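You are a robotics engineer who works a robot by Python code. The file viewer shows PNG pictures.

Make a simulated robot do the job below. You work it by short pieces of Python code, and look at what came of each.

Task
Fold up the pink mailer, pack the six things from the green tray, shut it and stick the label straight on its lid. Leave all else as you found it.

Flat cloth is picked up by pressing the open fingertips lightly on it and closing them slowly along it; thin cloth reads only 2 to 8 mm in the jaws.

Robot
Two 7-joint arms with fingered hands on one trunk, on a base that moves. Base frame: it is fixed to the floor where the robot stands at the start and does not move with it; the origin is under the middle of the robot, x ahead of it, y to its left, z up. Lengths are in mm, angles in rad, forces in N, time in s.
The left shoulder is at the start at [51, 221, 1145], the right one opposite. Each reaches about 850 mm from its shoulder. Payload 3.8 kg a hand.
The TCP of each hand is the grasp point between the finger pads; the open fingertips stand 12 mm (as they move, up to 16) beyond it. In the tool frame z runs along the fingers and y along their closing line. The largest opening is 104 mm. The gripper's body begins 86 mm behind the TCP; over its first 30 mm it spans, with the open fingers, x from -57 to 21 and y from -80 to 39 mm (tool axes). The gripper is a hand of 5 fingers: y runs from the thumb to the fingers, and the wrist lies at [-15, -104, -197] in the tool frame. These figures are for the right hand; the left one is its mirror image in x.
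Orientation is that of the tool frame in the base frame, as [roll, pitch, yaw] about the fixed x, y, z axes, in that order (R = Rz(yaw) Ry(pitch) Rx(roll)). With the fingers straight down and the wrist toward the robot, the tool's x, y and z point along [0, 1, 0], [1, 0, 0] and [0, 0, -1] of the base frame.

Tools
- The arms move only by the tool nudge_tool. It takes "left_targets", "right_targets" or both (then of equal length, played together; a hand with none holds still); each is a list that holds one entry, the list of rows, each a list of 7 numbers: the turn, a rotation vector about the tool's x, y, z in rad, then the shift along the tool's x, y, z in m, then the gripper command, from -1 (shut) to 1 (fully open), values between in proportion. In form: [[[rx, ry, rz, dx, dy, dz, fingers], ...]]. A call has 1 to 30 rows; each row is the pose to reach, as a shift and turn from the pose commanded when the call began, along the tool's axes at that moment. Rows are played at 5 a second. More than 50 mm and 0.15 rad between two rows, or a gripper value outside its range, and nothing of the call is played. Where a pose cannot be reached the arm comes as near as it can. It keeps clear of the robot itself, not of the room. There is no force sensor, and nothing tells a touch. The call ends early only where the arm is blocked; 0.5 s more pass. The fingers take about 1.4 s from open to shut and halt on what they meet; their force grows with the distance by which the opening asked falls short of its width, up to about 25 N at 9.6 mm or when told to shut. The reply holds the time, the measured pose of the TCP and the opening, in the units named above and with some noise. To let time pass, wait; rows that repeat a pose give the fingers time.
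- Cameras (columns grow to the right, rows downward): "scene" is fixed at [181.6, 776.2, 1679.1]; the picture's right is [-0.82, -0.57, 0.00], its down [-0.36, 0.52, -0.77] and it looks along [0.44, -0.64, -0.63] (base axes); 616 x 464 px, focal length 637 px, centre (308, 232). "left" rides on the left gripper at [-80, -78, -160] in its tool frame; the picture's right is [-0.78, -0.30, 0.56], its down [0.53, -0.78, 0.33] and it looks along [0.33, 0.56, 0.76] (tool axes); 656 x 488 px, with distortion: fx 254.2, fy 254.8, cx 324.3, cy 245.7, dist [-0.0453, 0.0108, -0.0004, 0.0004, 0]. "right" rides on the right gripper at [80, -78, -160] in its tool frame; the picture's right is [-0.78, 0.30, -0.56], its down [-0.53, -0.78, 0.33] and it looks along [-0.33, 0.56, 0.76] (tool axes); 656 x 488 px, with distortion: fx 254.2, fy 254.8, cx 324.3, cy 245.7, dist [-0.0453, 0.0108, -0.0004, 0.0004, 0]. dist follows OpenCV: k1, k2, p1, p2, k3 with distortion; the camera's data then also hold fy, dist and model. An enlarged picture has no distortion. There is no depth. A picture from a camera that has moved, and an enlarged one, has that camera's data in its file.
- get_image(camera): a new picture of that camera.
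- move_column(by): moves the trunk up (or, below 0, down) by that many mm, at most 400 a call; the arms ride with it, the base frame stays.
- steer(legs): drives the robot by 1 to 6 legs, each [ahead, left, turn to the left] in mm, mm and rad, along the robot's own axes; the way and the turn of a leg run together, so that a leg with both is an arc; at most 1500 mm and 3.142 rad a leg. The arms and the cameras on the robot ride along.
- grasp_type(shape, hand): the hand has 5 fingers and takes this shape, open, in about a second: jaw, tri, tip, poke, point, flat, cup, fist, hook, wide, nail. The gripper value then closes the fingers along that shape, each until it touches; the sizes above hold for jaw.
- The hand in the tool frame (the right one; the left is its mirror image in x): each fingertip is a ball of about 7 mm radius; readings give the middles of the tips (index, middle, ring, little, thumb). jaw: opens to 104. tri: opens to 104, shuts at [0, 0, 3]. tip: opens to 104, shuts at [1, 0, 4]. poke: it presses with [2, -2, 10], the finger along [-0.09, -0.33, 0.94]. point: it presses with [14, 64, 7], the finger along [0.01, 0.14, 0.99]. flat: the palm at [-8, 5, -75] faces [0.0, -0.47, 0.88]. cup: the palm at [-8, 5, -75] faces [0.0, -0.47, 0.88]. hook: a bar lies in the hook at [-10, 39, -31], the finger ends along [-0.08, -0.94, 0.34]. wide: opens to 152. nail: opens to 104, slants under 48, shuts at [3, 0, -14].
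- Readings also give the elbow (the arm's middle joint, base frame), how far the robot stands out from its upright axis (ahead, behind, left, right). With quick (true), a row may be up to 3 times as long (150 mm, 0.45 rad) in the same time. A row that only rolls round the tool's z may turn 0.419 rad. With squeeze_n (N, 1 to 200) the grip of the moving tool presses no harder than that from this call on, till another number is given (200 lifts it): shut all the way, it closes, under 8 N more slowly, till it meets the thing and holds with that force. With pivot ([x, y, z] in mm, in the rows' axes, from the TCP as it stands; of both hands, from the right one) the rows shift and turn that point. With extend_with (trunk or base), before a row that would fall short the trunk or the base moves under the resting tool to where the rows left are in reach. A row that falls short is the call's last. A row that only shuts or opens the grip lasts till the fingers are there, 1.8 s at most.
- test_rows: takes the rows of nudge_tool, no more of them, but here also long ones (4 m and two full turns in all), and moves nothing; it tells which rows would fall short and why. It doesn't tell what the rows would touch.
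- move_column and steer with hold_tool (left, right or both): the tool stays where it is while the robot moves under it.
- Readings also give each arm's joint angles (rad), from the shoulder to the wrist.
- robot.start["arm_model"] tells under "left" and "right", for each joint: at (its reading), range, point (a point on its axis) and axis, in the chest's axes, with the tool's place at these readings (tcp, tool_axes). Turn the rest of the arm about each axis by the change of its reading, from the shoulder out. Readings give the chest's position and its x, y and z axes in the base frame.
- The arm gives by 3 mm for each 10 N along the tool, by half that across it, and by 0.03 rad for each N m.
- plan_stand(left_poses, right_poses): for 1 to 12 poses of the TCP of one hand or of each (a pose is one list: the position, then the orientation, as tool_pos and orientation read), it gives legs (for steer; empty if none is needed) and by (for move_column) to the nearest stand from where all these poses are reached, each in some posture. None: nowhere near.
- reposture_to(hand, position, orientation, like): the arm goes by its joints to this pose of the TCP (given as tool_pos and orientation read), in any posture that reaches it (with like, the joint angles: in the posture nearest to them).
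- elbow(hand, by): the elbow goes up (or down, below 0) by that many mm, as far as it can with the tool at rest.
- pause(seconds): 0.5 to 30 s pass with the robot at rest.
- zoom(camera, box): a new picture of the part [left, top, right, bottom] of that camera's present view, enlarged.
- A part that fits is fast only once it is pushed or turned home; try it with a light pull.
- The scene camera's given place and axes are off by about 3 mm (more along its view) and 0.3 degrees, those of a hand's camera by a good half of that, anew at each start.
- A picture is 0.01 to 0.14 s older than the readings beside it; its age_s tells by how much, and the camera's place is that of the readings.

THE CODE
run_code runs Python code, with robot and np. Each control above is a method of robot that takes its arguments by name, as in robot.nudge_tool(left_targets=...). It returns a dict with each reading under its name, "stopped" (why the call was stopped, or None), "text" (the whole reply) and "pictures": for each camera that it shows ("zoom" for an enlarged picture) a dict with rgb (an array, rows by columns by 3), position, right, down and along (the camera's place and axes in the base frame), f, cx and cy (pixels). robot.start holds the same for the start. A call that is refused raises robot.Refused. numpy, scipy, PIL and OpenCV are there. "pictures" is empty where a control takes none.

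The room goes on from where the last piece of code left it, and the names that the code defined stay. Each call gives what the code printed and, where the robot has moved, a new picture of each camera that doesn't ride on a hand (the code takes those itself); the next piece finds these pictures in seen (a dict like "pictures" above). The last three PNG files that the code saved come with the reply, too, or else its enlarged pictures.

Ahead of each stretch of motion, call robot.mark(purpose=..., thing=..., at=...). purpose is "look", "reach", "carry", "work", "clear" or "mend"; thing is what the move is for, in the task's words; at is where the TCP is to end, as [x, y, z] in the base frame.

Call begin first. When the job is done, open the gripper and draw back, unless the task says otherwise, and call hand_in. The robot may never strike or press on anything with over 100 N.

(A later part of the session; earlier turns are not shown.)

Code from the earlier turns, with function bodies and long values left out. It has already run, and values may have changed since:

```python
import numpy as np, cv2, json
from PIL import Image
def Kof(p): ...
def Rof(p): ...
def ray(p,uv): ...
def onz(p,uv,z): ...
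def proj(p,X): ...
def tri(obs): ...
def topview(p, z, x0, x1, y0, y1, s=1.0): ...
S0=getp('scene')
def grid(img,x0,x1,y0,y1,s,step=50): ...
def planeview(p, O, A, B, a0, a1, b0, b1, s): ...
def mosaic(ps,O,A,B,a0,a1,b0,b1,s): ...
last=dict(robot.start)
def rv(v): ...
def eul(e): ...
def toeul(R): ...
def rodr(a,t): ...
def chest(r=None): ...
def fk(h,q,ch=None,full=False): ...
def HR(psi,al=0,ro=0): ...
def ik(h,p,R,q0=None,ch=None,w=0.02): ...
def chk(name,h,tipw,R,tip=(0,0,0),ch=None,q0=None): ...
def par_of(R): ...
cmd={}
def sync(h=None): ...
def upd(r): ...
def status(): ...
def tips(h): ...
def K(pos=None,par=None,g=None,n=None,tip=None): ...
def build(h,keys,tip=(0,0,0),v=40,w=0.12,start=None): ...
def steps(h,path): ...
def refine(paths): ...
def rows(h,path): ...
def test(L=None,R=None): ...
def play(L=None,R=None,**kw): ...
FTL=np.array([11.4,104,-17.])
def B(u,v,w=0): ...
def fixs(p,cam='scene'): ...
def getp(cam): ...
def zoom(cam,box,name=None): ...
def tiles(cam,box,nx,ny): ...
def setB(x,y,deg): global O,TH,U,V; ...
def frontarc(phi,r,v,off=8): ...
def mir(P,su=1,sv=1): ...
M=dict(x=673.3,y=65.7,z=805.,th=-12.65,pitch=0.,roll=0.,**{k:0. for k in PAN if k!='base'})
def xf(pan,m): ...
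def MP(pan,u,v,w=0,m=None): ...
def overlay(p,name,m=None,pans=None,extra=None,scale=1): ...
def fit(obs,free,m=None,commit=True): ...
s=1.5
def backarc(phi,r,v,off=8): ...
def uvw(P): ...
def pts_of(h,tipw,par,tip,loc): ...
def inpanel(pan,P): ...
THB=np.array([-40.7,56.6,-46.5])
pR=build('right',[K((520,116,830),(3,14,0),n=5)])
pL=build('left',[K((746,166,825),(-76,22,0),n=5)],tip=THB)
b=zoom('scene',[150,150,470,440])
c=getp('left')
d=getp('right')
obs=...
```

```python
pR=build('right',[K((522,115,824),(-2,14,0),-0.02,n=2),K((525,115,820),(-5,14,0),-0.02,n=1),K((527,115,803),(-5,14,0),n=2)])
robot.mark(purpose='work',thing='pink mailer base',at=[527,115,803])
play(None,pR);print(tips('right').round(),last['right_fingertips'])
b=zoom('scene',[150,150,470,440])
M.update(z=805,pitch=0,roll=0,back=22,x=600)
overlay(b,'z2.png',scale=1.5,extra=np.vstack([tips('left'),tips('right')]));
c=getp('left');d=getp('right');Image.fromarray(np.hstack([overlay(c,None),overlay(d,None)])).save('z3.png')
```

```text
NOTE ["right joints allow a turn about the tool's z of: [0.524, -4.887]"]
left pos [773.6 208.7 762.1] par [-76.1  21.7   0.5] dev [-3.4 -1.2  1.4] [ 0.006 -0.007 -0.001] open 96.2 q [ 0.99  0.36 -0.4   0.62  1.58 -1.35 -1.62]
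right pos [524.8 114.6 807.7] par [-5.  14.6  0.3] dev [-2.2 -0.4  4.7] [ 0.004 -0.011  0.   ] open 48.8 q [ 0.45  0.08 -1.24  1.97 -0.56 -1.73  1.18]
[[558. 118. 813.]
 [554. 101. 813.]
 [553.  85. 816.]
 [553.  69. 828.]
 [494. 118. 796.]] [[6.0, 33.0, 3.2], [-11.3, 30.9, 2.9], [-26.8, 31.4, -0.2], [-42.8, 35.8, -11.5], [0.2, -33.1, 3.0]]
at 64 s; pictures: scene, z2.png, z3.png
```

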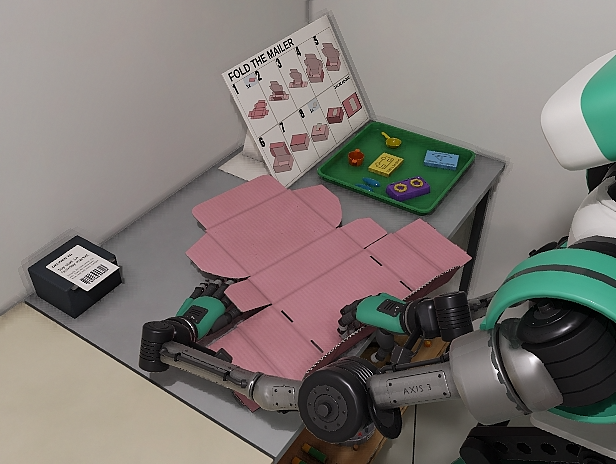

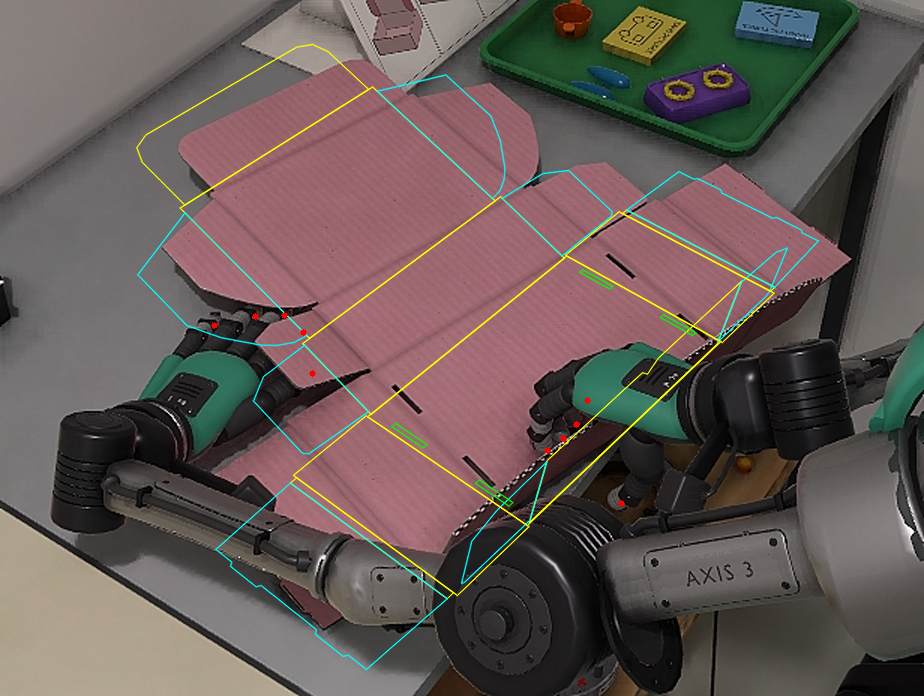

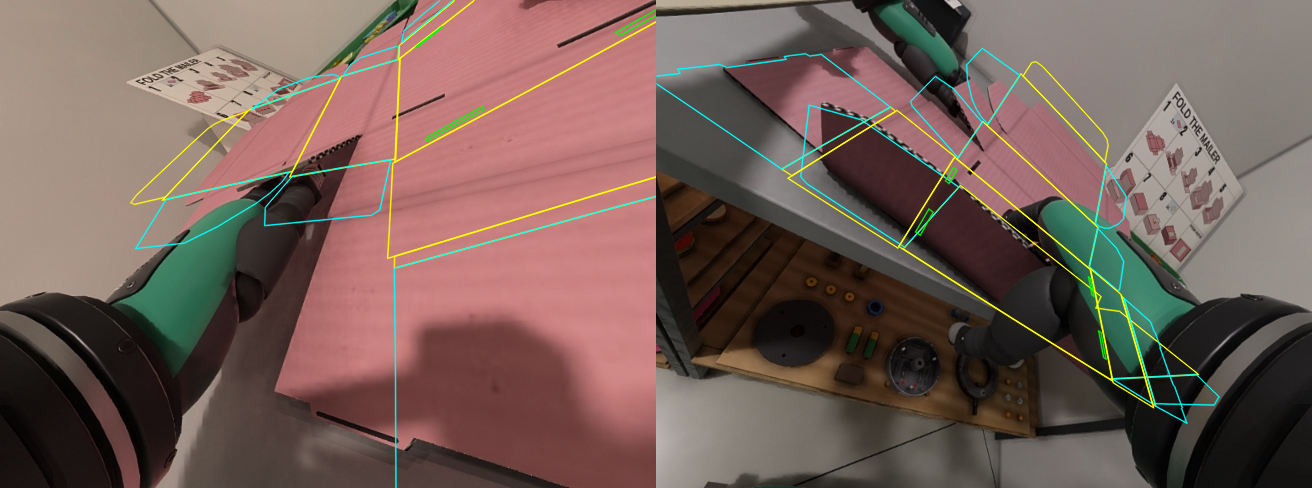

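```python
M.update(x=600,y=30,th=-15,z=815,pitch=-6,back=3)
obs=[(b,'base',(42,116.5),(407/s,398/s)),(b,'base',(-42,116.5),(480/s,471/s)),(b,'base',(42,-116.5),(620/s,266/s)),(b,'base',(80,120),(369/s,371/s)),(b,'iR',(73.5,-283.5),(725/s,164/s)),(b,'iR',(-73.5,-283.5),(851/s,259/s)),(b,'flL',(282,180.5),(163/s,247/s)),(b,'flR',(282,-180.5),(488/s,83/s)),(b,'lid',(311,112.5),(208/s,192/s)),(b,'lid',(157,112.5),(317/s,303/s)),(c,'base',(42,116.5),(419,107)),(c,'iL',(73.5,283.5),(275,392)),(d,'base',(42,116.5),(974-656,167)),(d,'iL',(-73.5,283.5),(724-656,69)),(d,'efL',(-139,195),(823-656,104)),(b,'ebL',(139,195),(257/s,345/s)),(b,'ebL',(85,195),(300/s,388/s))]
fit(obs,['x','y','z','th','pitch','roll','back','lid','front','oL','ebL'])
for nm,a in (('back hinge L',('base',79,120)),('back hinge R',('base',79,-120)),('front hinge L',('base',-79,120)),('front hinge 61',('base',-79,61)),('front hinge R',('base',-79,-120)),('wall top',('front',-156.5,70)),('tuck',('tuck',384,90)),('sideR far',('iR',73,-283)),('flapR',('flR',282,-180))): print(nm,MP(*a).round())
print(inpanel('back',tips('left')).round());print(inpanel('base',tips('right')).round())
overlay(b,'z2.png',scale=1.5,extra=np.vstack([tips('left'),tips('right')]));
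e=zoom('right',[230,150,480,380],'z3.png')
```

```text
{'x': 600.4, 'y': 36.9, 'z': 813.9, 'th': -14.2, 'pitch': -6.3, 'roll': 0.3, 'back': 3.4, 'lid': -2.0, 'front': 71.1, 'oL': -0.9, 'ebL': 20.9} res mm [1.1 0.5 0.4 3.  1.4 0.2 2.  1.2 1.6 2.5 3.7 1.  2.3 1.7 1.1 2.7 1.8]
back hinge L [706. 134. 823.]
back hinge R [647. -99. 822.]
front hinge L [554. 172. 806.]
front hinge 61 [539. 115. 806.]
front hinge R [495. -60. 805.]
wall top [510. 131. 875.]
tuck [991.  31. 867.]
sideR far [ 602. -255.  820.]
flapR [ 827. -206.  851.]
[[151. 133. -16.]
 [177. 133. -21.]
 [191. 151. -22.]
 [200. 185. -18.]
 [107. 158.  -1.]]
[[ -61.   68.    5.]
 [ -60.   51.    5.]
 [ -58.   35.    8.]
 [ -52.   20.   19.]
 [-124.   52.   -4.]]
at 64 s; pictures: z2.png, z3.png
```

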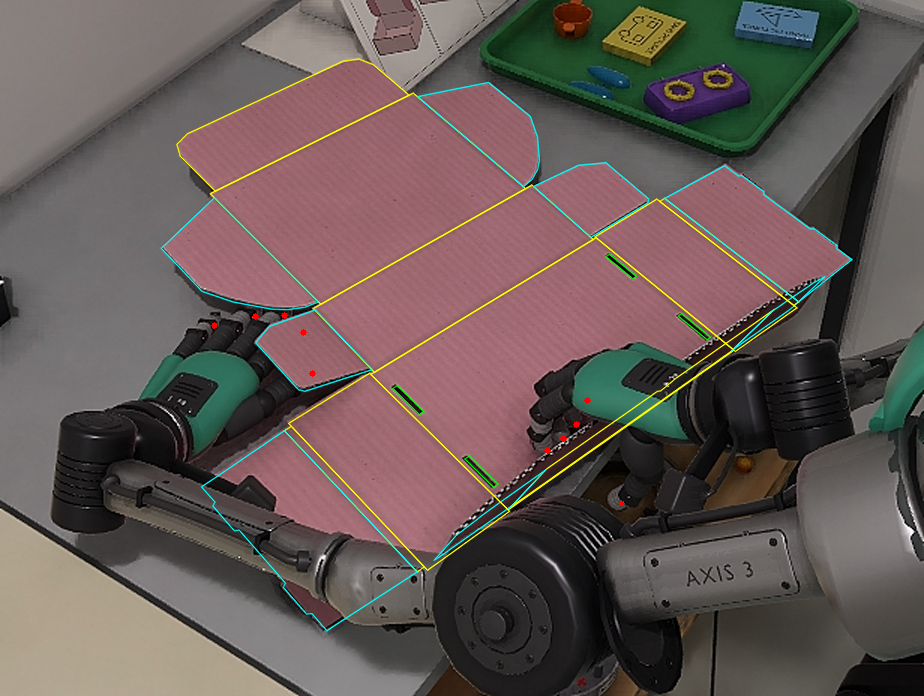

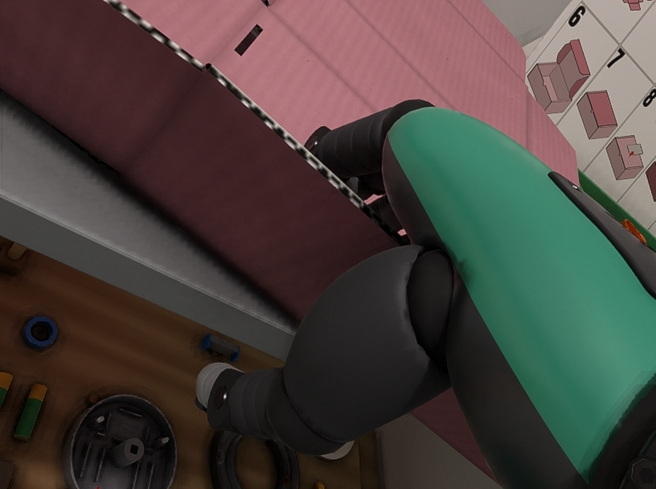

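```python
pR=build('right',[K(cmd['right']['p']+[0,0,-2.5],n=1)])
pL=build('left',[K((760,158,823),(-77,22,0),n=2),K((764,102,824),(-78,22,0),n=4),K((757,101,848),(-80,20,0),n=2),K((743,104,876),(-83,18,0),n=2)],tip=THB)
test(pL,pR)
robot.mark(purpose='work',thing='pink mailer back wall',at=[float(x) for x in pL[-1]['p']])
play(pL,pR);print(tips('left').round(),last['left_fingertips'],tips('right').round())
b=zoom('scene',[150,110,470,400])
M.update(pitch=-10,z=819,back=30)
overlay(b,'z2.png',scale=1.5,extra=np.vstack([tips('left'),tips('right')]));
c=getp('left');d=getp('right');Image.fromarray(np.hstack([overlay(c,None),overlay(d,None)])).save('z3.png')
```

```text
10 rows; every row is in reach
left fingertips at the last pose, as now bent (base frame): [[774.0, 63.0, 868.0], [798.0, 55.0, 866.0], [818.0, 66.0, 868.0], [837.0, 94.0, 874.0], [739.0, 103.0, 877.0]]
right fingertips at the last pose, as now bent (base frame): [[560.0, 117.0, 806.0], [556.0, 101.0, 807.0], [555.0, 85.0, 810.0], [554.0, 70.0, 822.0], [495.0, 117.0, 791.0]]
NOTE ["left joints allow a turn about the tool's z of: [0.175, -3.491]", "right joints allow a turn about the tool's z of: [0.524, -4.538]"]
left pos [775.3 149.5 814.1] par [-82.9  17.9   0.2] dev [-3.3  1.4 -0.2] [ 0.003 -0.004  0.002] open 0.0 q [ 1.05  0.3  -0.47  0.77  1.49 -1.41 -1.44]
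right pos [526.  114.7 809.4] par [-5.  15.2  0. ] dev [-1.  -0.3  8.9] [-0.002 -0.021  0.   ] open 49.3 q [ 0.45  0.07 -1.24  1.96 -0.57 -1.73  1.18]
[[773.  65. 866.]
 [797.  57. 864.]
 [817.  68. 867.]
 [838.  96. 874.]
 [742. 105. 876.]] [[-12.0, 95.2, -24.3], [10.1, 105.1, -18.1], [31.9, 98.0, -23.9], [55.4, 76.1, -37.8], [-38.2, 56.6, -46.6]] [[559. 118. 815.]
 [553. 103. 814.]
 [555.  85. 818.]
 [553.  70. 830.]
 [495. 118. 798.]]
at 67 s; pictures: scene, z2.png, z3.png
```

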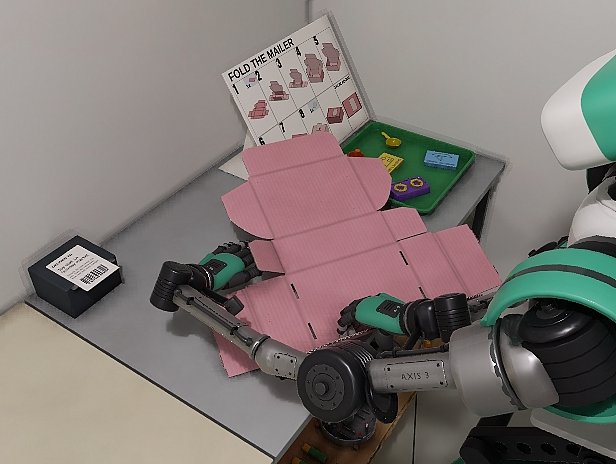

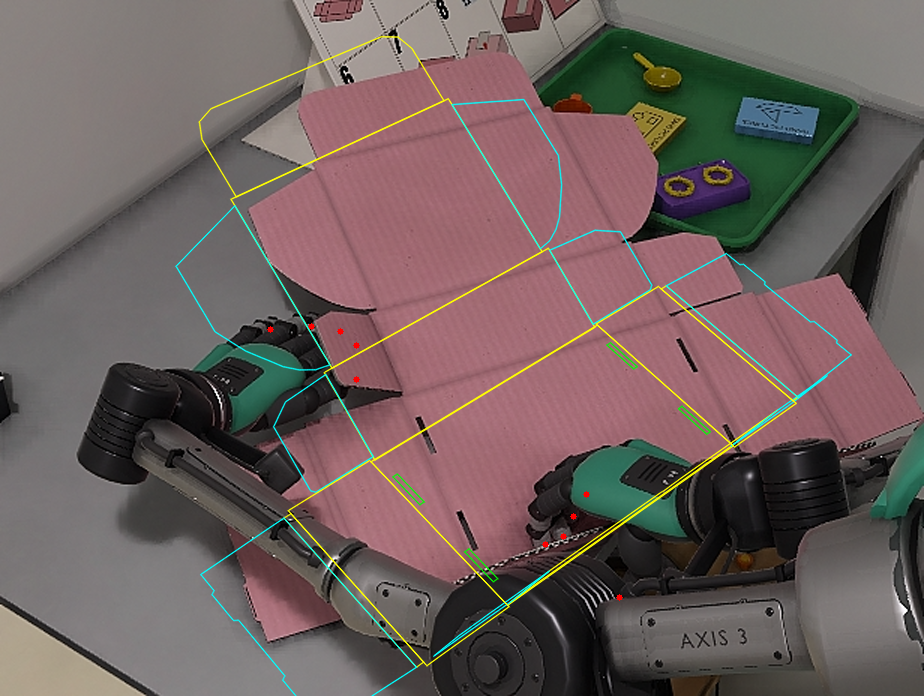

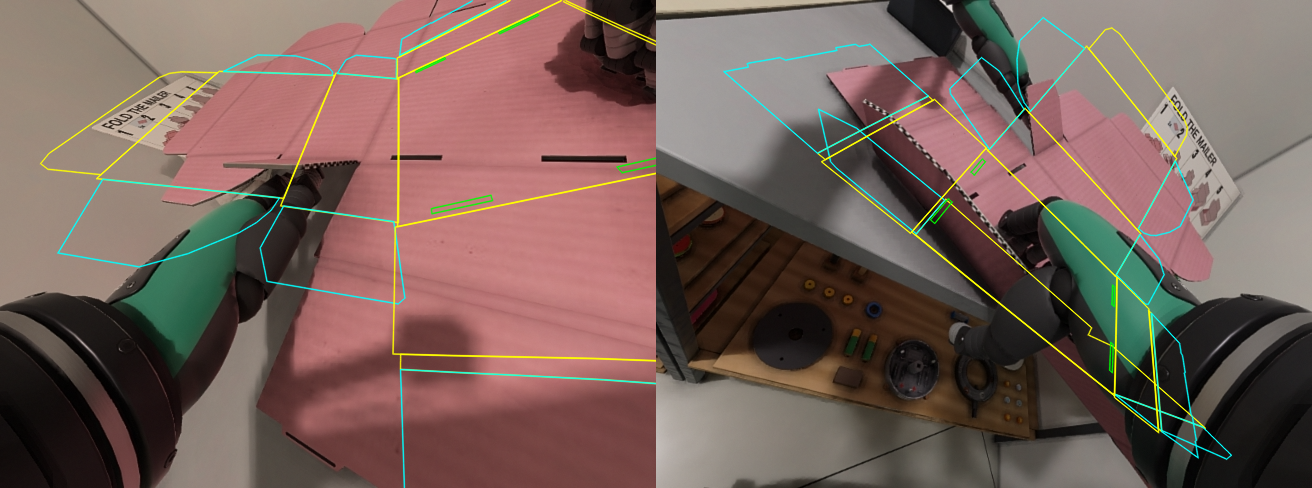

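```python
M.update(x=590,y=10,th=-30,z=822,pitch=-12,back=15,ebL=45)
obs=[(b,'base',(42,116.5),(427/s,435/s)),(b,'base',(-42,116.5),(468/s,530/s)),(b,'base',(42,-116.5),(687/s,355/s)),(b,'base',(80,120),(401/s,395/s)),(b,'iR',(73.5,-283.5),(838/s,274/s)),(b,'iL',(-73.5,283.5),(267/s,640/s)),(b,'flL',(282,180.5),(250/s,209/s)),(b,'flR',(282,-180.5),(627/s,118/s)),(b,'lid',(311,112.5),(312/s,161/s)),(b,'lid',(157,112.5),(375/s,310/s)),(c,'base',(42,116.5),(417,157)),(c,'base',(-42,116.5),(584,159)),(c,'iL',(73.5,283.5),(257,407)),(d,'base',(42,116.5),(1018-656,168)),(d,'iL',(-73.5,283.5),(826-656,73)),(d,'efL',(-139,195),(863-656,101)),(b,'ebL',(139,195),(314/s,321/s))]
fit(obs,['x','y','z','th','pitch','roll','back','lid','front','oL','ebL'])
for nm,a in (('back hinge L',('base',79,120)),('back hinge R',('base',79,-120)),('front hinge L',('base',-79,120)),('front hinge 61',('base',-79,61)),('front hinge R',('base',-79,-120)),('wall top',('front',-156.5,70)),('tuck',('tuck',384,90)),('tuckR',('tuck',384,-90)),('sideR far',('iR',73,-283)),('sideR near',('iR',-73,-283)),('earR',('ebR',139,-195)),('flapR',('flR',282,-180)),('flapR2',('flR',224,-180))): print(nm,MP(*a).round())
print(inpanel('back',tips('left')).round());print(inpanel('base',tips('right')).round())
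overlay(b,'z2.png',scale=1.5,extra=np.vstack([tips('left'),tips('right')]));
e=zoom('scene',[310,110,480,230],'z3.png')
```

```text
{'x': 584.4, 'y': 22.2, 'z': 831.4, 'th': -31.4, 'pitch': -19.9, 'roll': 1.1, 'back': 0.8, 'lid': -0.7, 'front': 70.3, 'oL': -1.4, 'ebL': 38.7} res mm [0.2 0.9 0.5 2.7 1.3 3.1 2.6 2.2 2.  2.6 3.2 2.8 2.7 2.  2.1 3.  0.2]
back hinge L [710.  86. 861.]
back hinge R [ 586. -119.  856.]
front hinge L [583. 164. 807.]
front hinge 61 [552. 113. 806.]
front hinge R [459. -42. 802.]
wall top [515. 145. 865.]
tuck [938. -88. 965.]
tuckR [ 846. -243.  962.]
sideR far [ 497. -256.  851.]
sideR near [ 380. -185.  801.]
earR [ 595. -213.  876.]
flapR [ 718. -270.  926.]
flapR2 [ 671. -242.  906.]
[[142. 135. -18.]
 [164. 140. -29.]
 [176. 160. -31.]
 [181. 194. -26.]
 [101. 153.   7.]]
[[ -73.   69.    8.]
 [ -71.   52.    6.]
 [ -59.   39.    6.]
 [ -49.   25.   16.]
 [-130.   35.   11.]]
at 67 s; pictures: z2.png, z3.png
```

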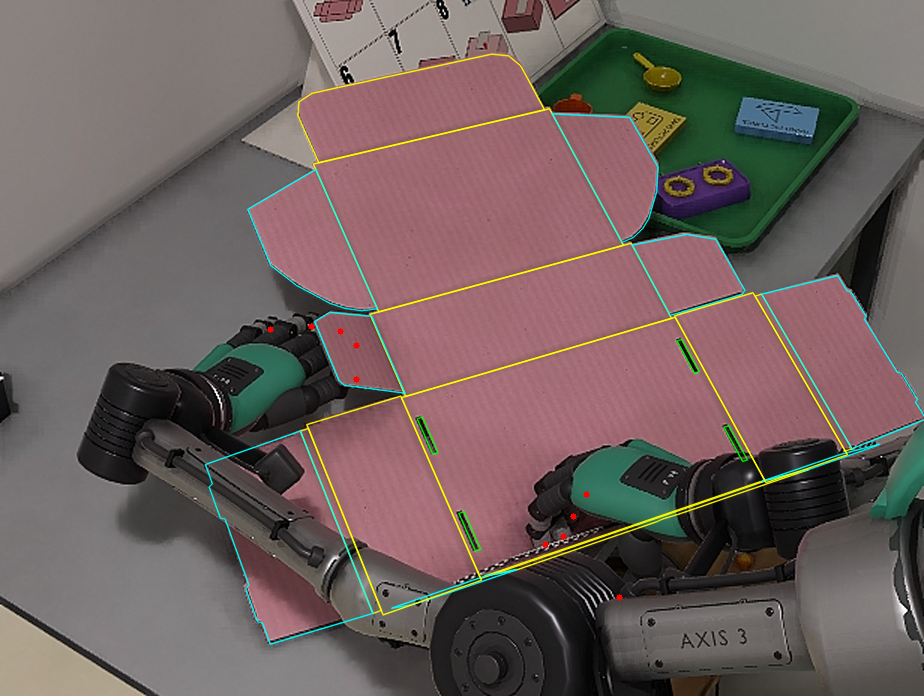

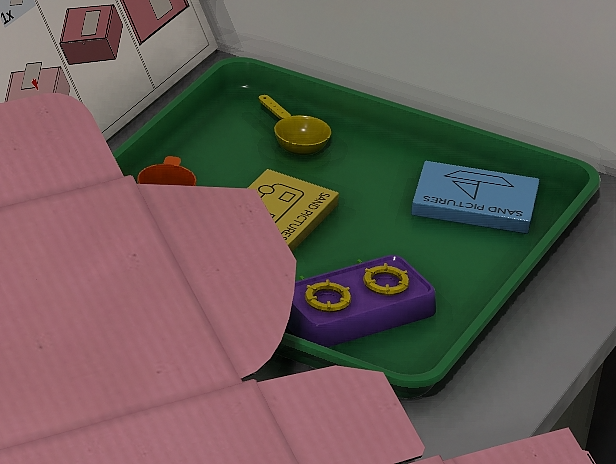

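```python
pR=build('right',[K((530,118,816),(2,17,0),-0.6,n=2),K((531,121,826),(16,18,0),-0.8,n=3)])
pL=build('left',[K((744,110,872),(-81,18,0),n=2),K((756,146,852),(-73,20,0),n=3)],tip=THB)
test(pL,pR)
robot.mark(purpose='mend',thing='pink mailer',at=[531,121,826])
play(pL,pR);print(tips('left').round(),last['right_fingertips'])
b=zoom('scene',[150,130,490,440])
M.update(x=613,y=40,th=-18,pitch=-12,z=821,ebL=25)
overlay(b,'z2.png',scale=1.5,extra=np.vstack([tips('left'),tips('right')]));
c=getp('left');d=getp('right');Image.fromarray(np.hstack([overlay(c,None),overlay(d,None)])).save('z3.png')
```

```text
5 rows; every row is in reach
left fingertips at the last pose, as now bent (base frame): [[793.0, 111.0, 845.0], [817.0, 108.0, 843.0], [837.0, 122.0, 846.0], [851.0, 153.0, 851.0], [755.0, 146.0, 854.0]]
right fingertips at the last pose, as now bent (base frame): [[559.0, 135.0, 834.0], [558.0, 118.0, 833.0], [567.0, 103.0, 838.0], [571.0, 88.0, 850.0], [500.0, 112.0, 814.0]]
NOTE ["left joints allow a turn about the tool's z of: [0.175, -3.316]", "right joints allow a turn about the tool's z of: [1.047, -4.712]"]
left pos [781.  191.2 788.6] par [-73.2  19.8   0.2] dev [-3.  -2.4 -0.3] [ 0.004 -0.003 -0.004] open 0.0 q [ 0.94  0.38 -0.39  0.83  1.51 -1.3  -1.42]
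right pos [530.  121.7 826.5] par [15.9 18.1  0. ] dev [-1.   0.7  0.5] [ 0.    -0.001 -0.001] open 11.6 q [ 0.52  0.26 -1.24  2.13 -0.36 -1.48  1.  ]
[[793. 110. 844.]
 [816. 104. 843.]
 [836. 120. 844.]
 [851. 151. 850.]
 [753. 144. 852.]] [[6.9, 13.5, 3.8], [-11.7, 6.9, 0.9], [-26.6, 9.4, -0.5], [-43.0, 9.8, -11.9], [2.0, -5.9, 0.6]]
at 69 s; pictures: scene, z2.png, z3.png
```

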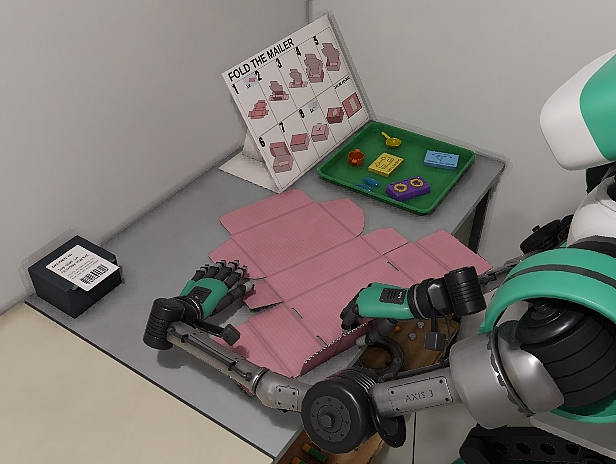

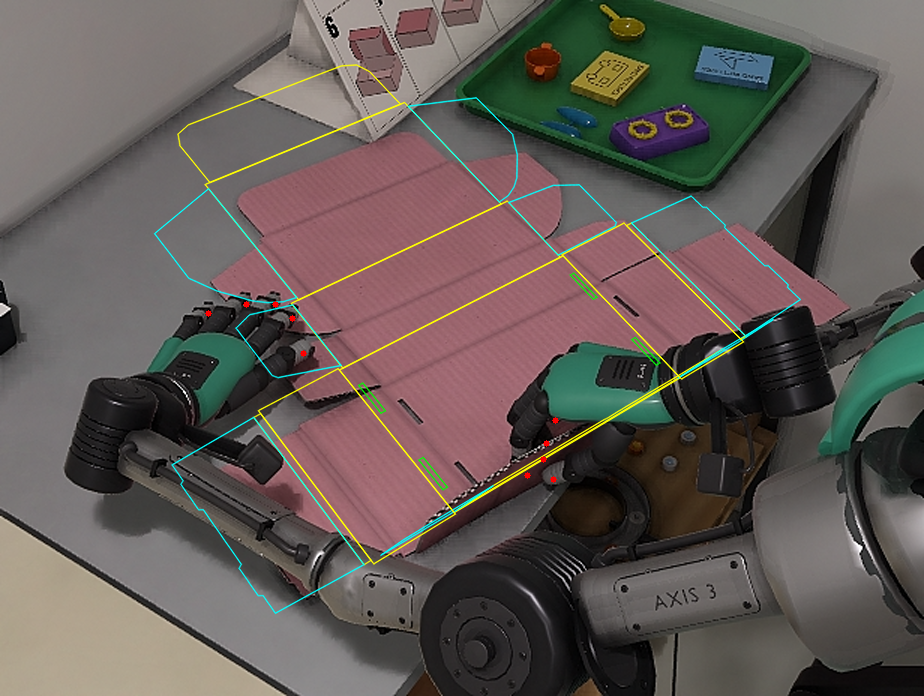

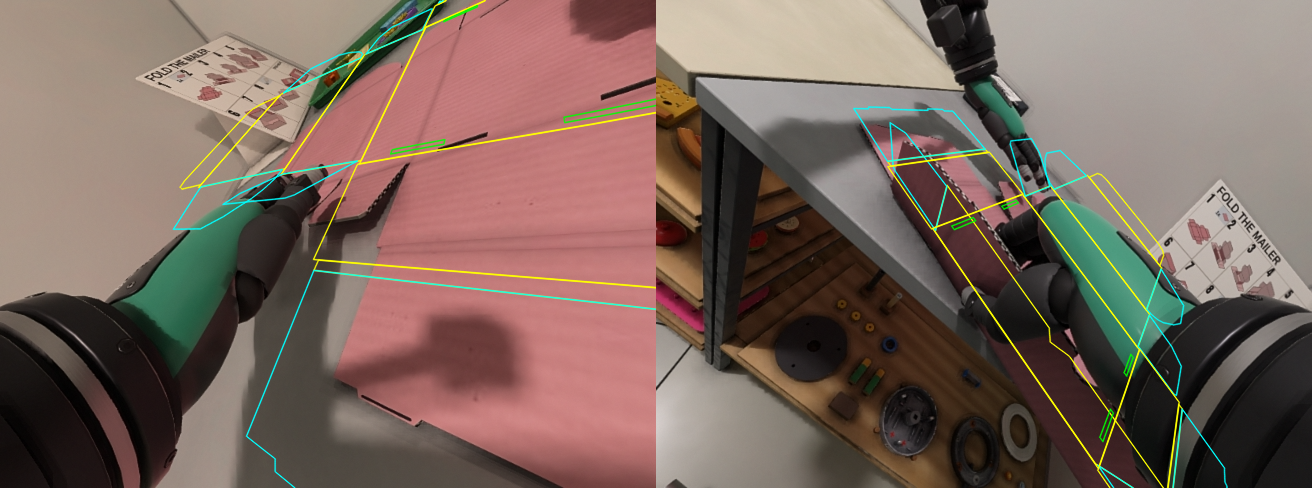

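```python
M.update(x=590,y=30,th=-21,z=805,pitch=0,roll=0,back=0,lid=0,oL=0)
obs=[(b,'base',(42,116.5),(410/s,412/s)),(b,'base',(42,-116.5),(626/s,306/s)),(b,'base',(80,120),(380/s,386/s)),(b,'iR',(73.5,-283.5),(735/s,224/s)),(b,'flL',(282,180.5),(211/s,284/s)),(b,'flR',(282,-180.5),(523/s,153/s)),(b,'lid',(311,112.5),(260/s,239/s)),(c,'iL',(73.5,283.5),(336,379)),(b,'ebL',(85,195),(307/s,399/s)),(c,'ebL',(85,195),(359,217))]
fit(obs,['x','y','th','ebL'])
print(inpanel('base',tips('right')).round())
pR=build('right',[K((532,115,827),(38,16,0),n=5),K((530,85,827),(55,14,0),n=4),K((524,55,827),(63,13,0),n=3)])
pL=build('left',[K((790,240,850),(-68,20,0),n=5),K((775,330,846),(-66,20,0),n=5)],tip=FTL)
test(pL,pR)
robot.mark(purpose='carry',thing='pink mailer',at=[524,55,827])
play(pL,pR);print(tips('left').round(),last['right_fingertips'])
b=zoom('scene',[110,150,470,460])
M.update(x=630,y=40,th=25)
overlay(b,'z2.png',scale=1.5,extra=np.vstack([tips('left'),tips('right')]));
c=getp('left');d=getp('right');Image.fromarray(np.hstack([overlay(c,None),overlay(d,None)])).save('z3.png')
```

```text
{'x': 584.5, 'y': 19.7, 'th': -21.2, 'ebL': 16.2} res mm [1.1 0.2 2.7 3.  1.9 0.7 1.5 2.  2.3 1.9]
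[[-81.  89.  22.]
 [-75.  70.  23.]
 [-65.  60.  25.]
 [-57.  45.  36.]
 [-93.  74.  19.]]
12 rows; every row is in reach
left fingertips at the last pose, as now bent (base frame): [[747.0, 329.0, 851.0], [772.0, 328.0, 850.0], [789.0, 346.0, 852.0], [799.0, 377.0, 857.0], [702.0, 359.0, 859.0]]
right fingertips at the last pose, as now bent (base frame): [[523.0, 69.0, 829.0], [536.0, 56.0, 829.0], [551.0, 50.0, 831.0], [564.0, 41.0, 842.0], [518.0, 50.0, 827.0]]
NOTE ["left joints allow a turn about the tool's z of: [0.175, -3.84]", "right joints allow a turn about the tool's z of: [1.92, -3.665]"]
left pos [724.  407.5 793.8] par [-66.4  19.7   0.1] dev [-3.2 -1.8 -0.7] [ 0.005 -0.    -0.007] open 0.0 q [ 0.88  0.68 -0.19  0.7   1.62 -1.52 -1.62]
right pos [522.1  54.3 828.8] par [62.5 12.9  0.1] dev [-1.9 -0.7  1.8] [-0.001  0.001 -0.009] open 12.7 q [ 0.82  0.81 -1.18  2.24  0.73 -0.82  0.25]
[[745. 328. 849.]
 [769. 325. 848.]
 [787. 343. 849.]
 [798. 376. 855.]
 [702. 357. 856.]] [[5.1, 16.3, 4.1], [-10.6, 9.5, 3.6], [-27.5, 13.9, -0.4], [-43.1, 15.0, -12.5], [7.1, -10.9, 2.1]]
at 72 s; pictures: scene, z2.png, z3.png
```

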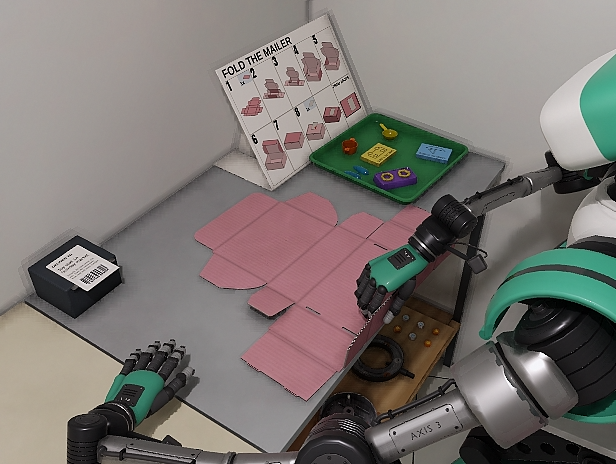

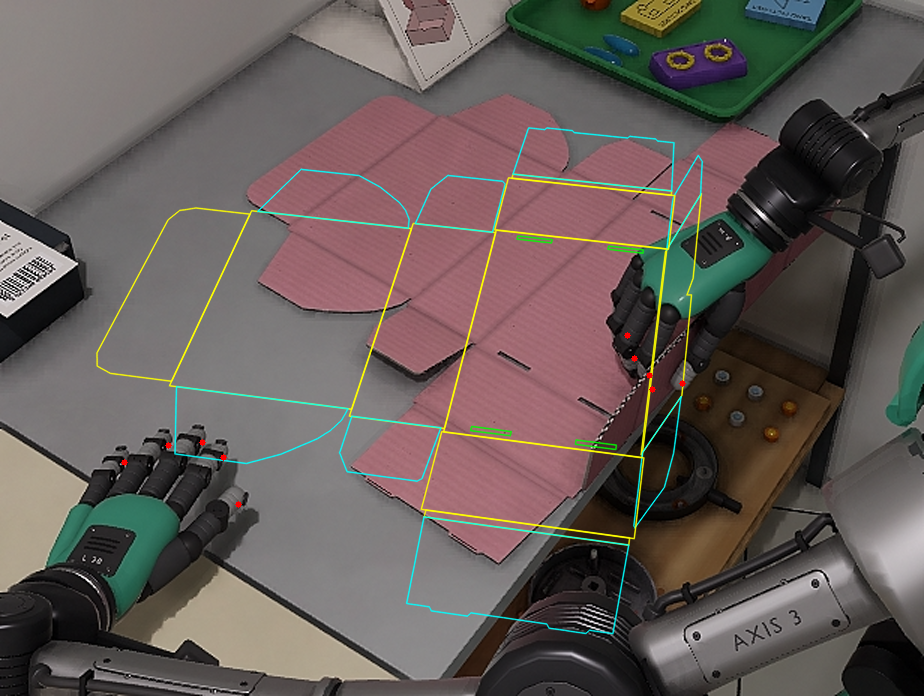

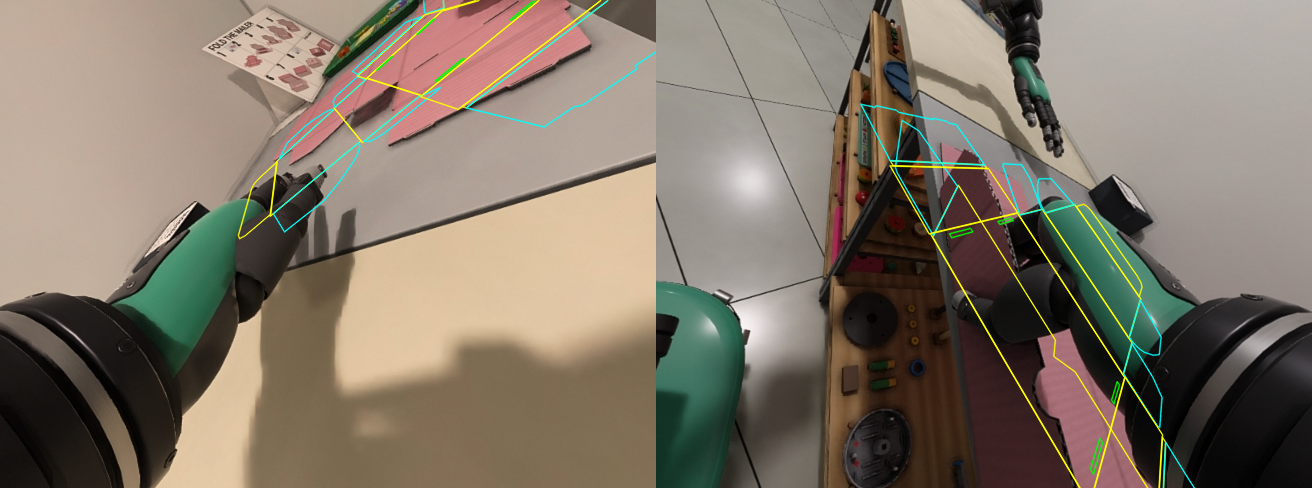

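```python
M.update(x=600,y=-25,th=-3)
obs=[(b,'base',(42,116.5),(514/s,361/s)),(b,'base',(-42,116.5),(595/s,407/s)),(b,'base',(80,120),(474/s,344/s)),(b,'iL',(73.5,283.5),(351/s,468/s)),(b,'iL',(-73.5,283.5),(498/s,563/s)),(b,'flL',(282,180.5),(258/s,283/s)),(b,'flR',(282,-180.5),(508/s,94/s)),(b,'lid',(311,112.5),(289/s,223/s)),(c,'iL',(73.5,283.5),(389,145))]
fit(obs,['x','y','th'])
print(inpanel('base',tips('right')).round(),MP('iR',73,-283),MP('iR',-73,-283))
S=getp('scene')
A=grid(topview(S0,805,480,1150,-680,0,1),480,1150,-680,0,1);S0f=fixs(S0)
A=grid(topview(S0f,805,480,1150,-680,0,1),480,1150,-680,0,1);Bv=grid(topview(S,805,480,1150,-680,0,1),480,1150,-680,0,1)
Image.fromarray(np.hstack([A,Bv])).save('t1.png')
e=zoom('scene',[290,100,480,240]);overlay(e,'z3.png',scale=1.5);
```

```text
{'x': 595.8, 'y': -23.9, 'th': -3.6} res mm [0.7 1.8 2.6 1.4 1.7 2.2 0.6 4.6 4.4]
[[-76.  91.  23.]
 [-65.  78.  22.]
 [-48.  75.  27.]
 [-34.  67.  39.]
 [-89.  67.  19.]] [ 650.811 -310.928  805.   ] [ 505.101 -301.726  805.   ]
at 72 s; pictures: t1.png, z3.png
```

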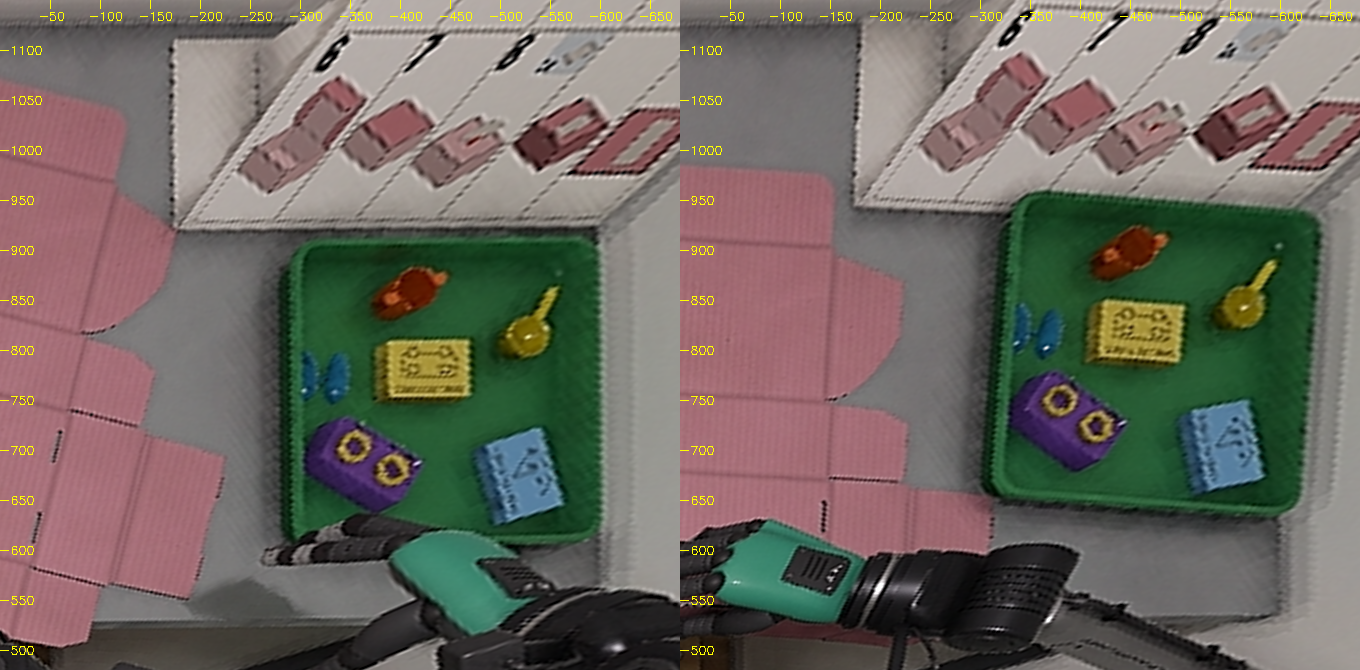

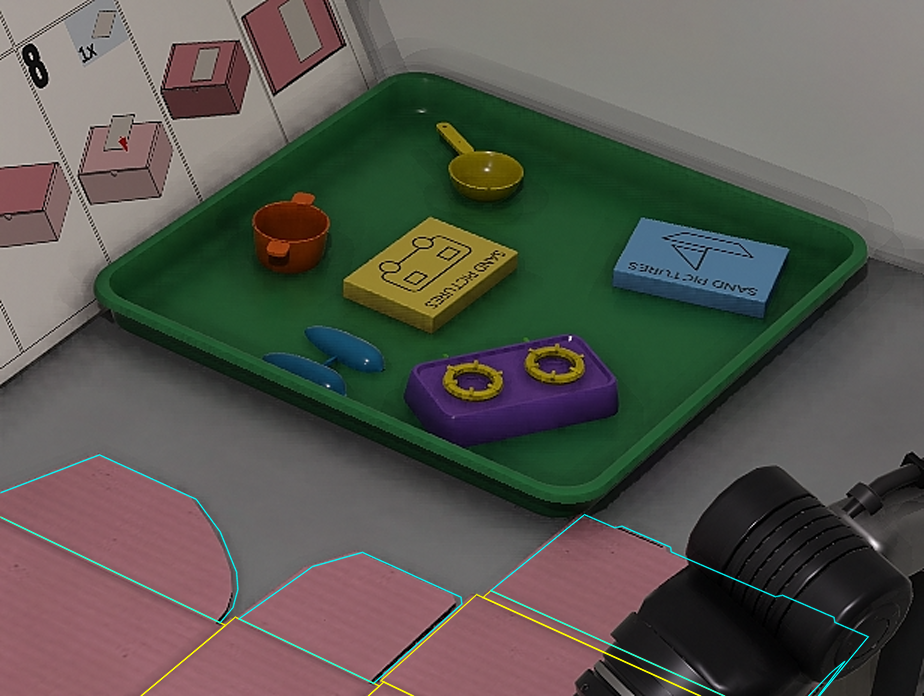

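```python
pR=build('right',[K((516,72,827),(52,13,0),n=2),K((516,112,827),(55,13,0),n=3),K((520,114,827),(66,13,0),n=2)])
test(None,pR)
robot.mark(purpose='mend',thing='pink mailer',at=[520,114,827])
play(None,pR);print(last['right_fingertips'])
b=zoom('scene',[110,150,470,460])
M.update(x=605,y=50,th=10)
overlay(b,'z2.png',scale=1.5,extra=np.vstack([tips('left'),tips('right')]));
c=getp('left');d=getp('right');Image.fromarray(np.hstack([c['rgb'],d['rgb']])).save('z3.png')
```

```text
7 rows; every row is in reach
right fingertips at the last pose, as now bent (base frame): [[521.0, 131.0, 828.0], [533.0, 119.0, 828.0], [549.0, 114.0, 831.0], [563.0, 107.0, 844.0], [508.0, 107.0, 824.0]]
NOTE ["right joints allow a turn about the tool's z of: [1.745, -3.491]"]
left pos [724.2 407.3 793.7] par [-66.4  19.7   0.1] dev [-3.  -2.  -0.8] [ 0.006  0.    -0.007] open 0.0 q [ 0.88  0.68 -0.19  0.7   1.62 -1.52 -1.62]
right pos [518.6 113.2 829.3] par [66.  12.8 -0. ] dev [-1.4 -0.8  2.3] [-0.003  0.001 -0.001] open 8.7 q [ 0.86  0.6  -1.22  2.14  0.69 -0.9   0.24]
[[5.4, 14.2, 4.3], [-11.2, 9.4, 3.3], [-27.0, 6.1, -0.3], [-42.7, 7.9, -12.0], [4.8, -13.0, 2.5]]
at 74 s; pictures: scene, z2.png, z3.png
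```

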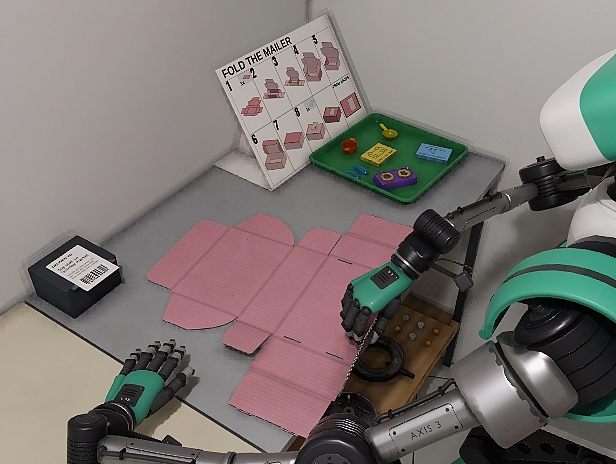

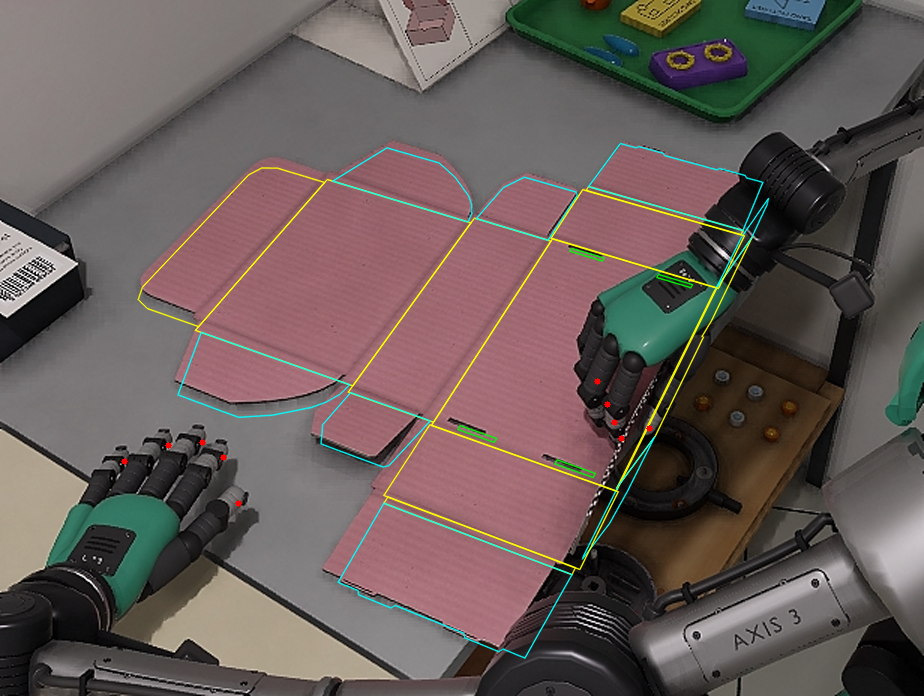

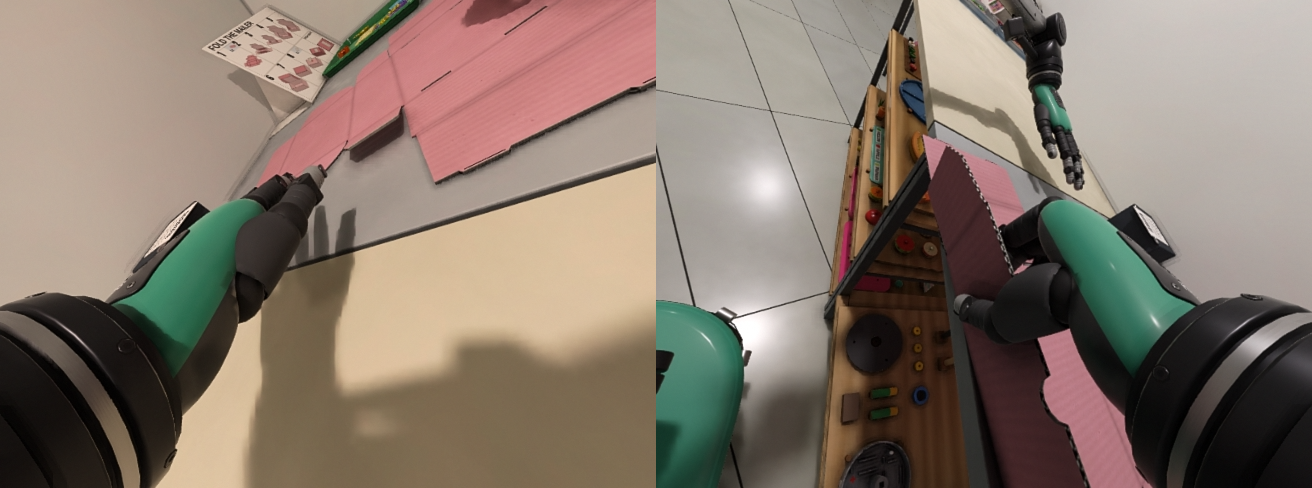

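```python
pR=build('right',[K((521,113,828),(52,13,0),-1,n=3),K((523,110,832),(42,13,0),-1,n=3),K((528,108,885),(40,15,0),n=4)])
test(None,pR)
robot.mark(purpose='work',thing='pink mailer',at=[528,108,885])
play(None,pR);print(last['right_fingertips'])
b=zoom('scene',[110,150,470,460])
M.update(x=613,y=46,th=14,z=840,pitch=7,roll=6)
overlay(b,'z2.png',scale=1.5,extra=np.vstack([tips('left'),tips('right')]));
c=getp('left');d=getp('right');Image.fromarray(np.hstack([c['rgb'],d['rgb']])).save('z3.png')
```

```text
10 rows; every row is in reach
right fingertips at the last pose, as now bent (base frame): [[535.0, 121.0, 886.0], [541.0, 105.0, 886.0], [548.0, 91.0, 888.0], [558.0, 78.0, 900.0], [515.0, 103.0, 880.0]]
NOTE ["right joints allow a turn about the tool's z of: [1.222, -4.014]"]
left pos [724.1 407.4 793.7] par [-66.4  19.7   0.1] dev [-3.1 -1.9 -0.8] [ 0.006  0.    -0.007] open 0.0 q [ 0.88  0.68 -0.19  0.71  1.62 -1.52 -1.62]
right pos [525.9 109.1 887.7] par [39.9 14.9  0.1] dev [-2.1  1.1  2.7] [ 0.     0.003 -0.001] open 1.9 q [ 0.74  0.46 -1.13  2.31  0.23 -1.33  0.71]
[[14.0, 7.9, 3.7], [-11.3, 2.0, 1.0], [-27.4, 3.1, -0.2], [-43.0, 6.0, -12.0], [12.4, -3.9, 0.9]]
at 76 s; pictures: scene, z2.png, z3.png
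```

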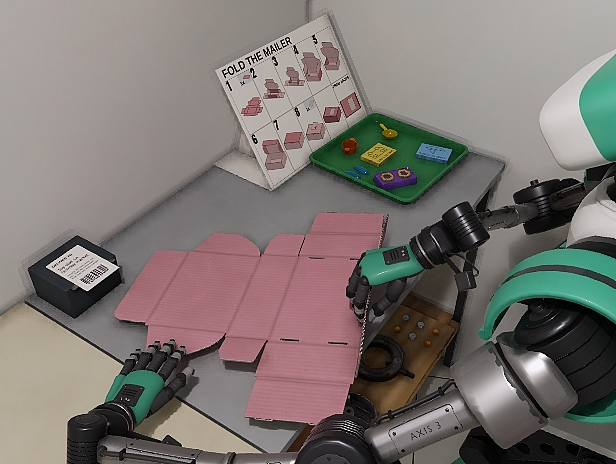

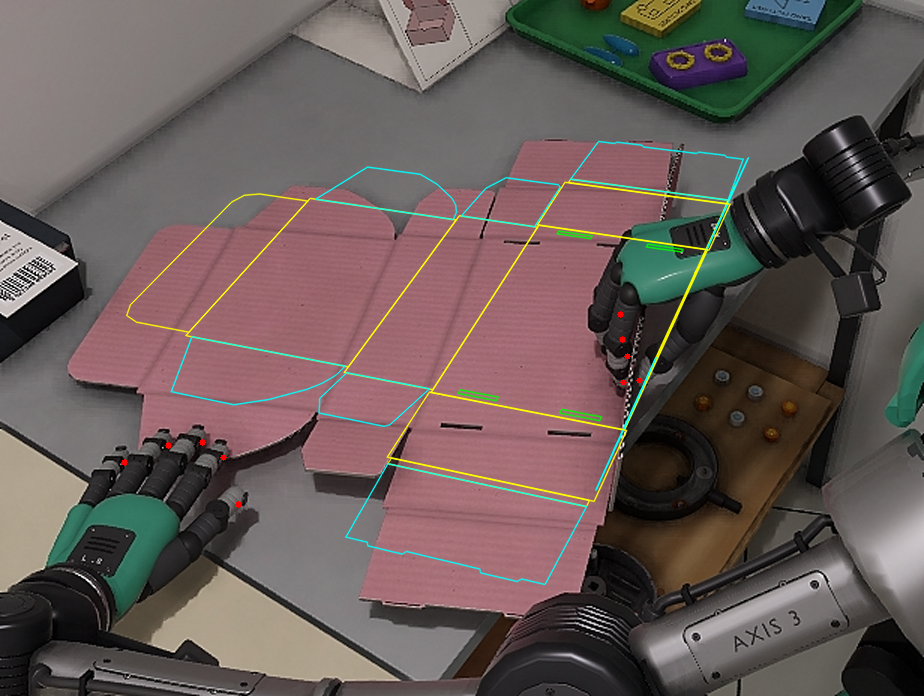

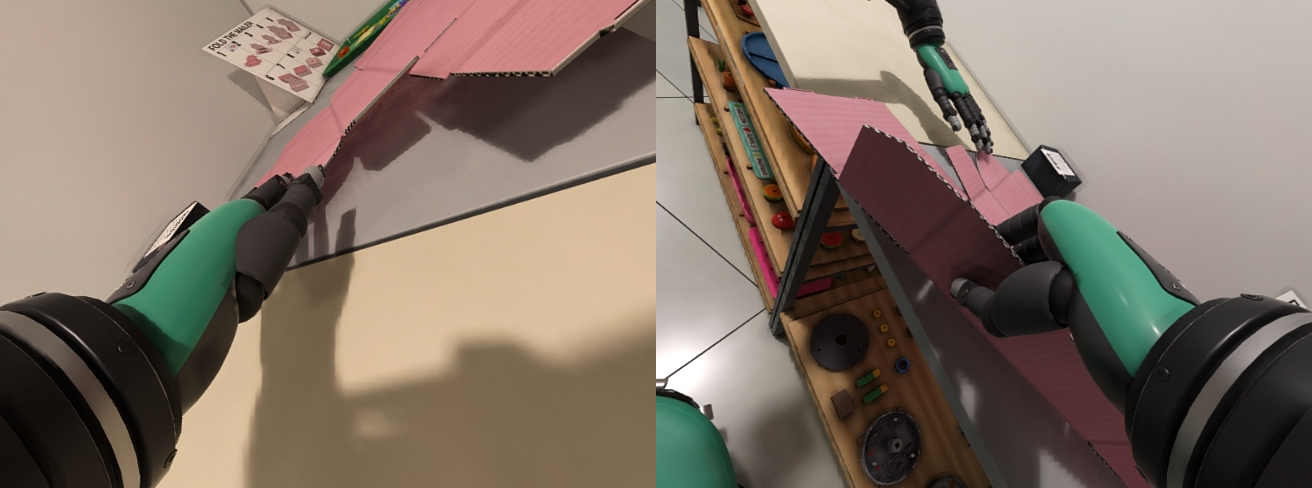

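```python
M.update(x=635,y=75,th=28)
obs=[(b,'base',(42,116.5),(461/s,427/s)),(b,'base',(-42,116.5),(570/s,434/s)),(b,'base',(42,-116.5),(522/s,243/s)),(b,'iR',(73.5,-283.5),(524/s,140/s)),(b,'iL',(73.5,283.5),(359/s,600/s)),(b,'flR',(282,-180.5),(290/s,187/s)),(b,'lid',(311,112.5),(138/s,390/s)),(b,'lid',(157,112.5),(317/s,412/s)),(b,'lid',(157,-112.5),(396/s,238/s)),(c,'iL',(73.5,283.5),(553,71)),(d,'iL',(-73.5,283.5),(765-656,89)),(d,'iL',(73.5,283.5),(884-656,102)),(d,'efL',(-139,195),(863-656,126)),(b,'ebL',(139,195),(302/s,468/s)),(c,'ebL',(85,195),(417,56))]
fit(obs,['x','y','z','th','pitch','roll','back','lid','front','oL','ebL'])
for nm,a in (('back hinge L',('base',79,120)),('front hinge L',('base',-79,120)),('front hinge R',('base',-79,-120)),('wall top',('front',-156.5,70)),('lid hinge L',('lid',157,112)),('flap176',('flL',176,147)),('flap200',('flL',200,167)),('flap224',('flL',224,180)),('flap282',('flL',282,180)),('tuck',('tuck',384,90)),('tuckR',('tuck',384,-90)),('sideR far',('iR',73,-283)),('sideR near',('iR',-73,-283))): print(nm,MP(*a).round())
print(inpanel('lid',tips('left')).round());print(inpanel('front',tips('right')).round())
overlay(b,'z2.png',scale=1.5,extra=np.vstack([tips('left'),tips('right')]));overlay(c,'z3.png',scale=1.5);
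```

```text
{'x': 623.7, 'y': 79.1, 'z': 845.0, 'th': 23.5, 'pitch': 7.7, 'roll': 4.0, 'back': 4.0, 'lid': -0.7, 'front': 75.3, 'oL': 0.6, 'ebL': 15.6} res mm [1.2 1.2 0.8 2.  2.2 1.5 1.6 3.  0.3 7.2 5.9 4.2 0.8 4.  4.1]
back hinge L [649. 220. 843.]
front hinge L [505. 158. 864.]
front hinge R [598. -62. 847.]
wall top [519. 104. 936.]
lid hinge L [723. 244. 837.]
flap176 [727. 283. 838.]
flap200 [742. 311. 838.]
flap224 [758. 333. 837.]
flap282 [812. 355. 832.]
tuck [940. 313. 818.]
tuckR [1010.  147.  806.]
sideR far [ 800. -152.  815.]
sideR near [ 667. -210.  835.]
[[210. 182.  11.]
 [231. 170.  12.]
 [253. 179.  15.]
 [276. 205.  21.]
 [181. 226.  13.]]
[[-104.   84.    6.]
 [-107.   58.    8.]
 [-109.   43.   14.]
 [-121.   29.   20.]
 [-105.   79.   -5.]]
at 76 s; pictures: z2.png, z3.png
```

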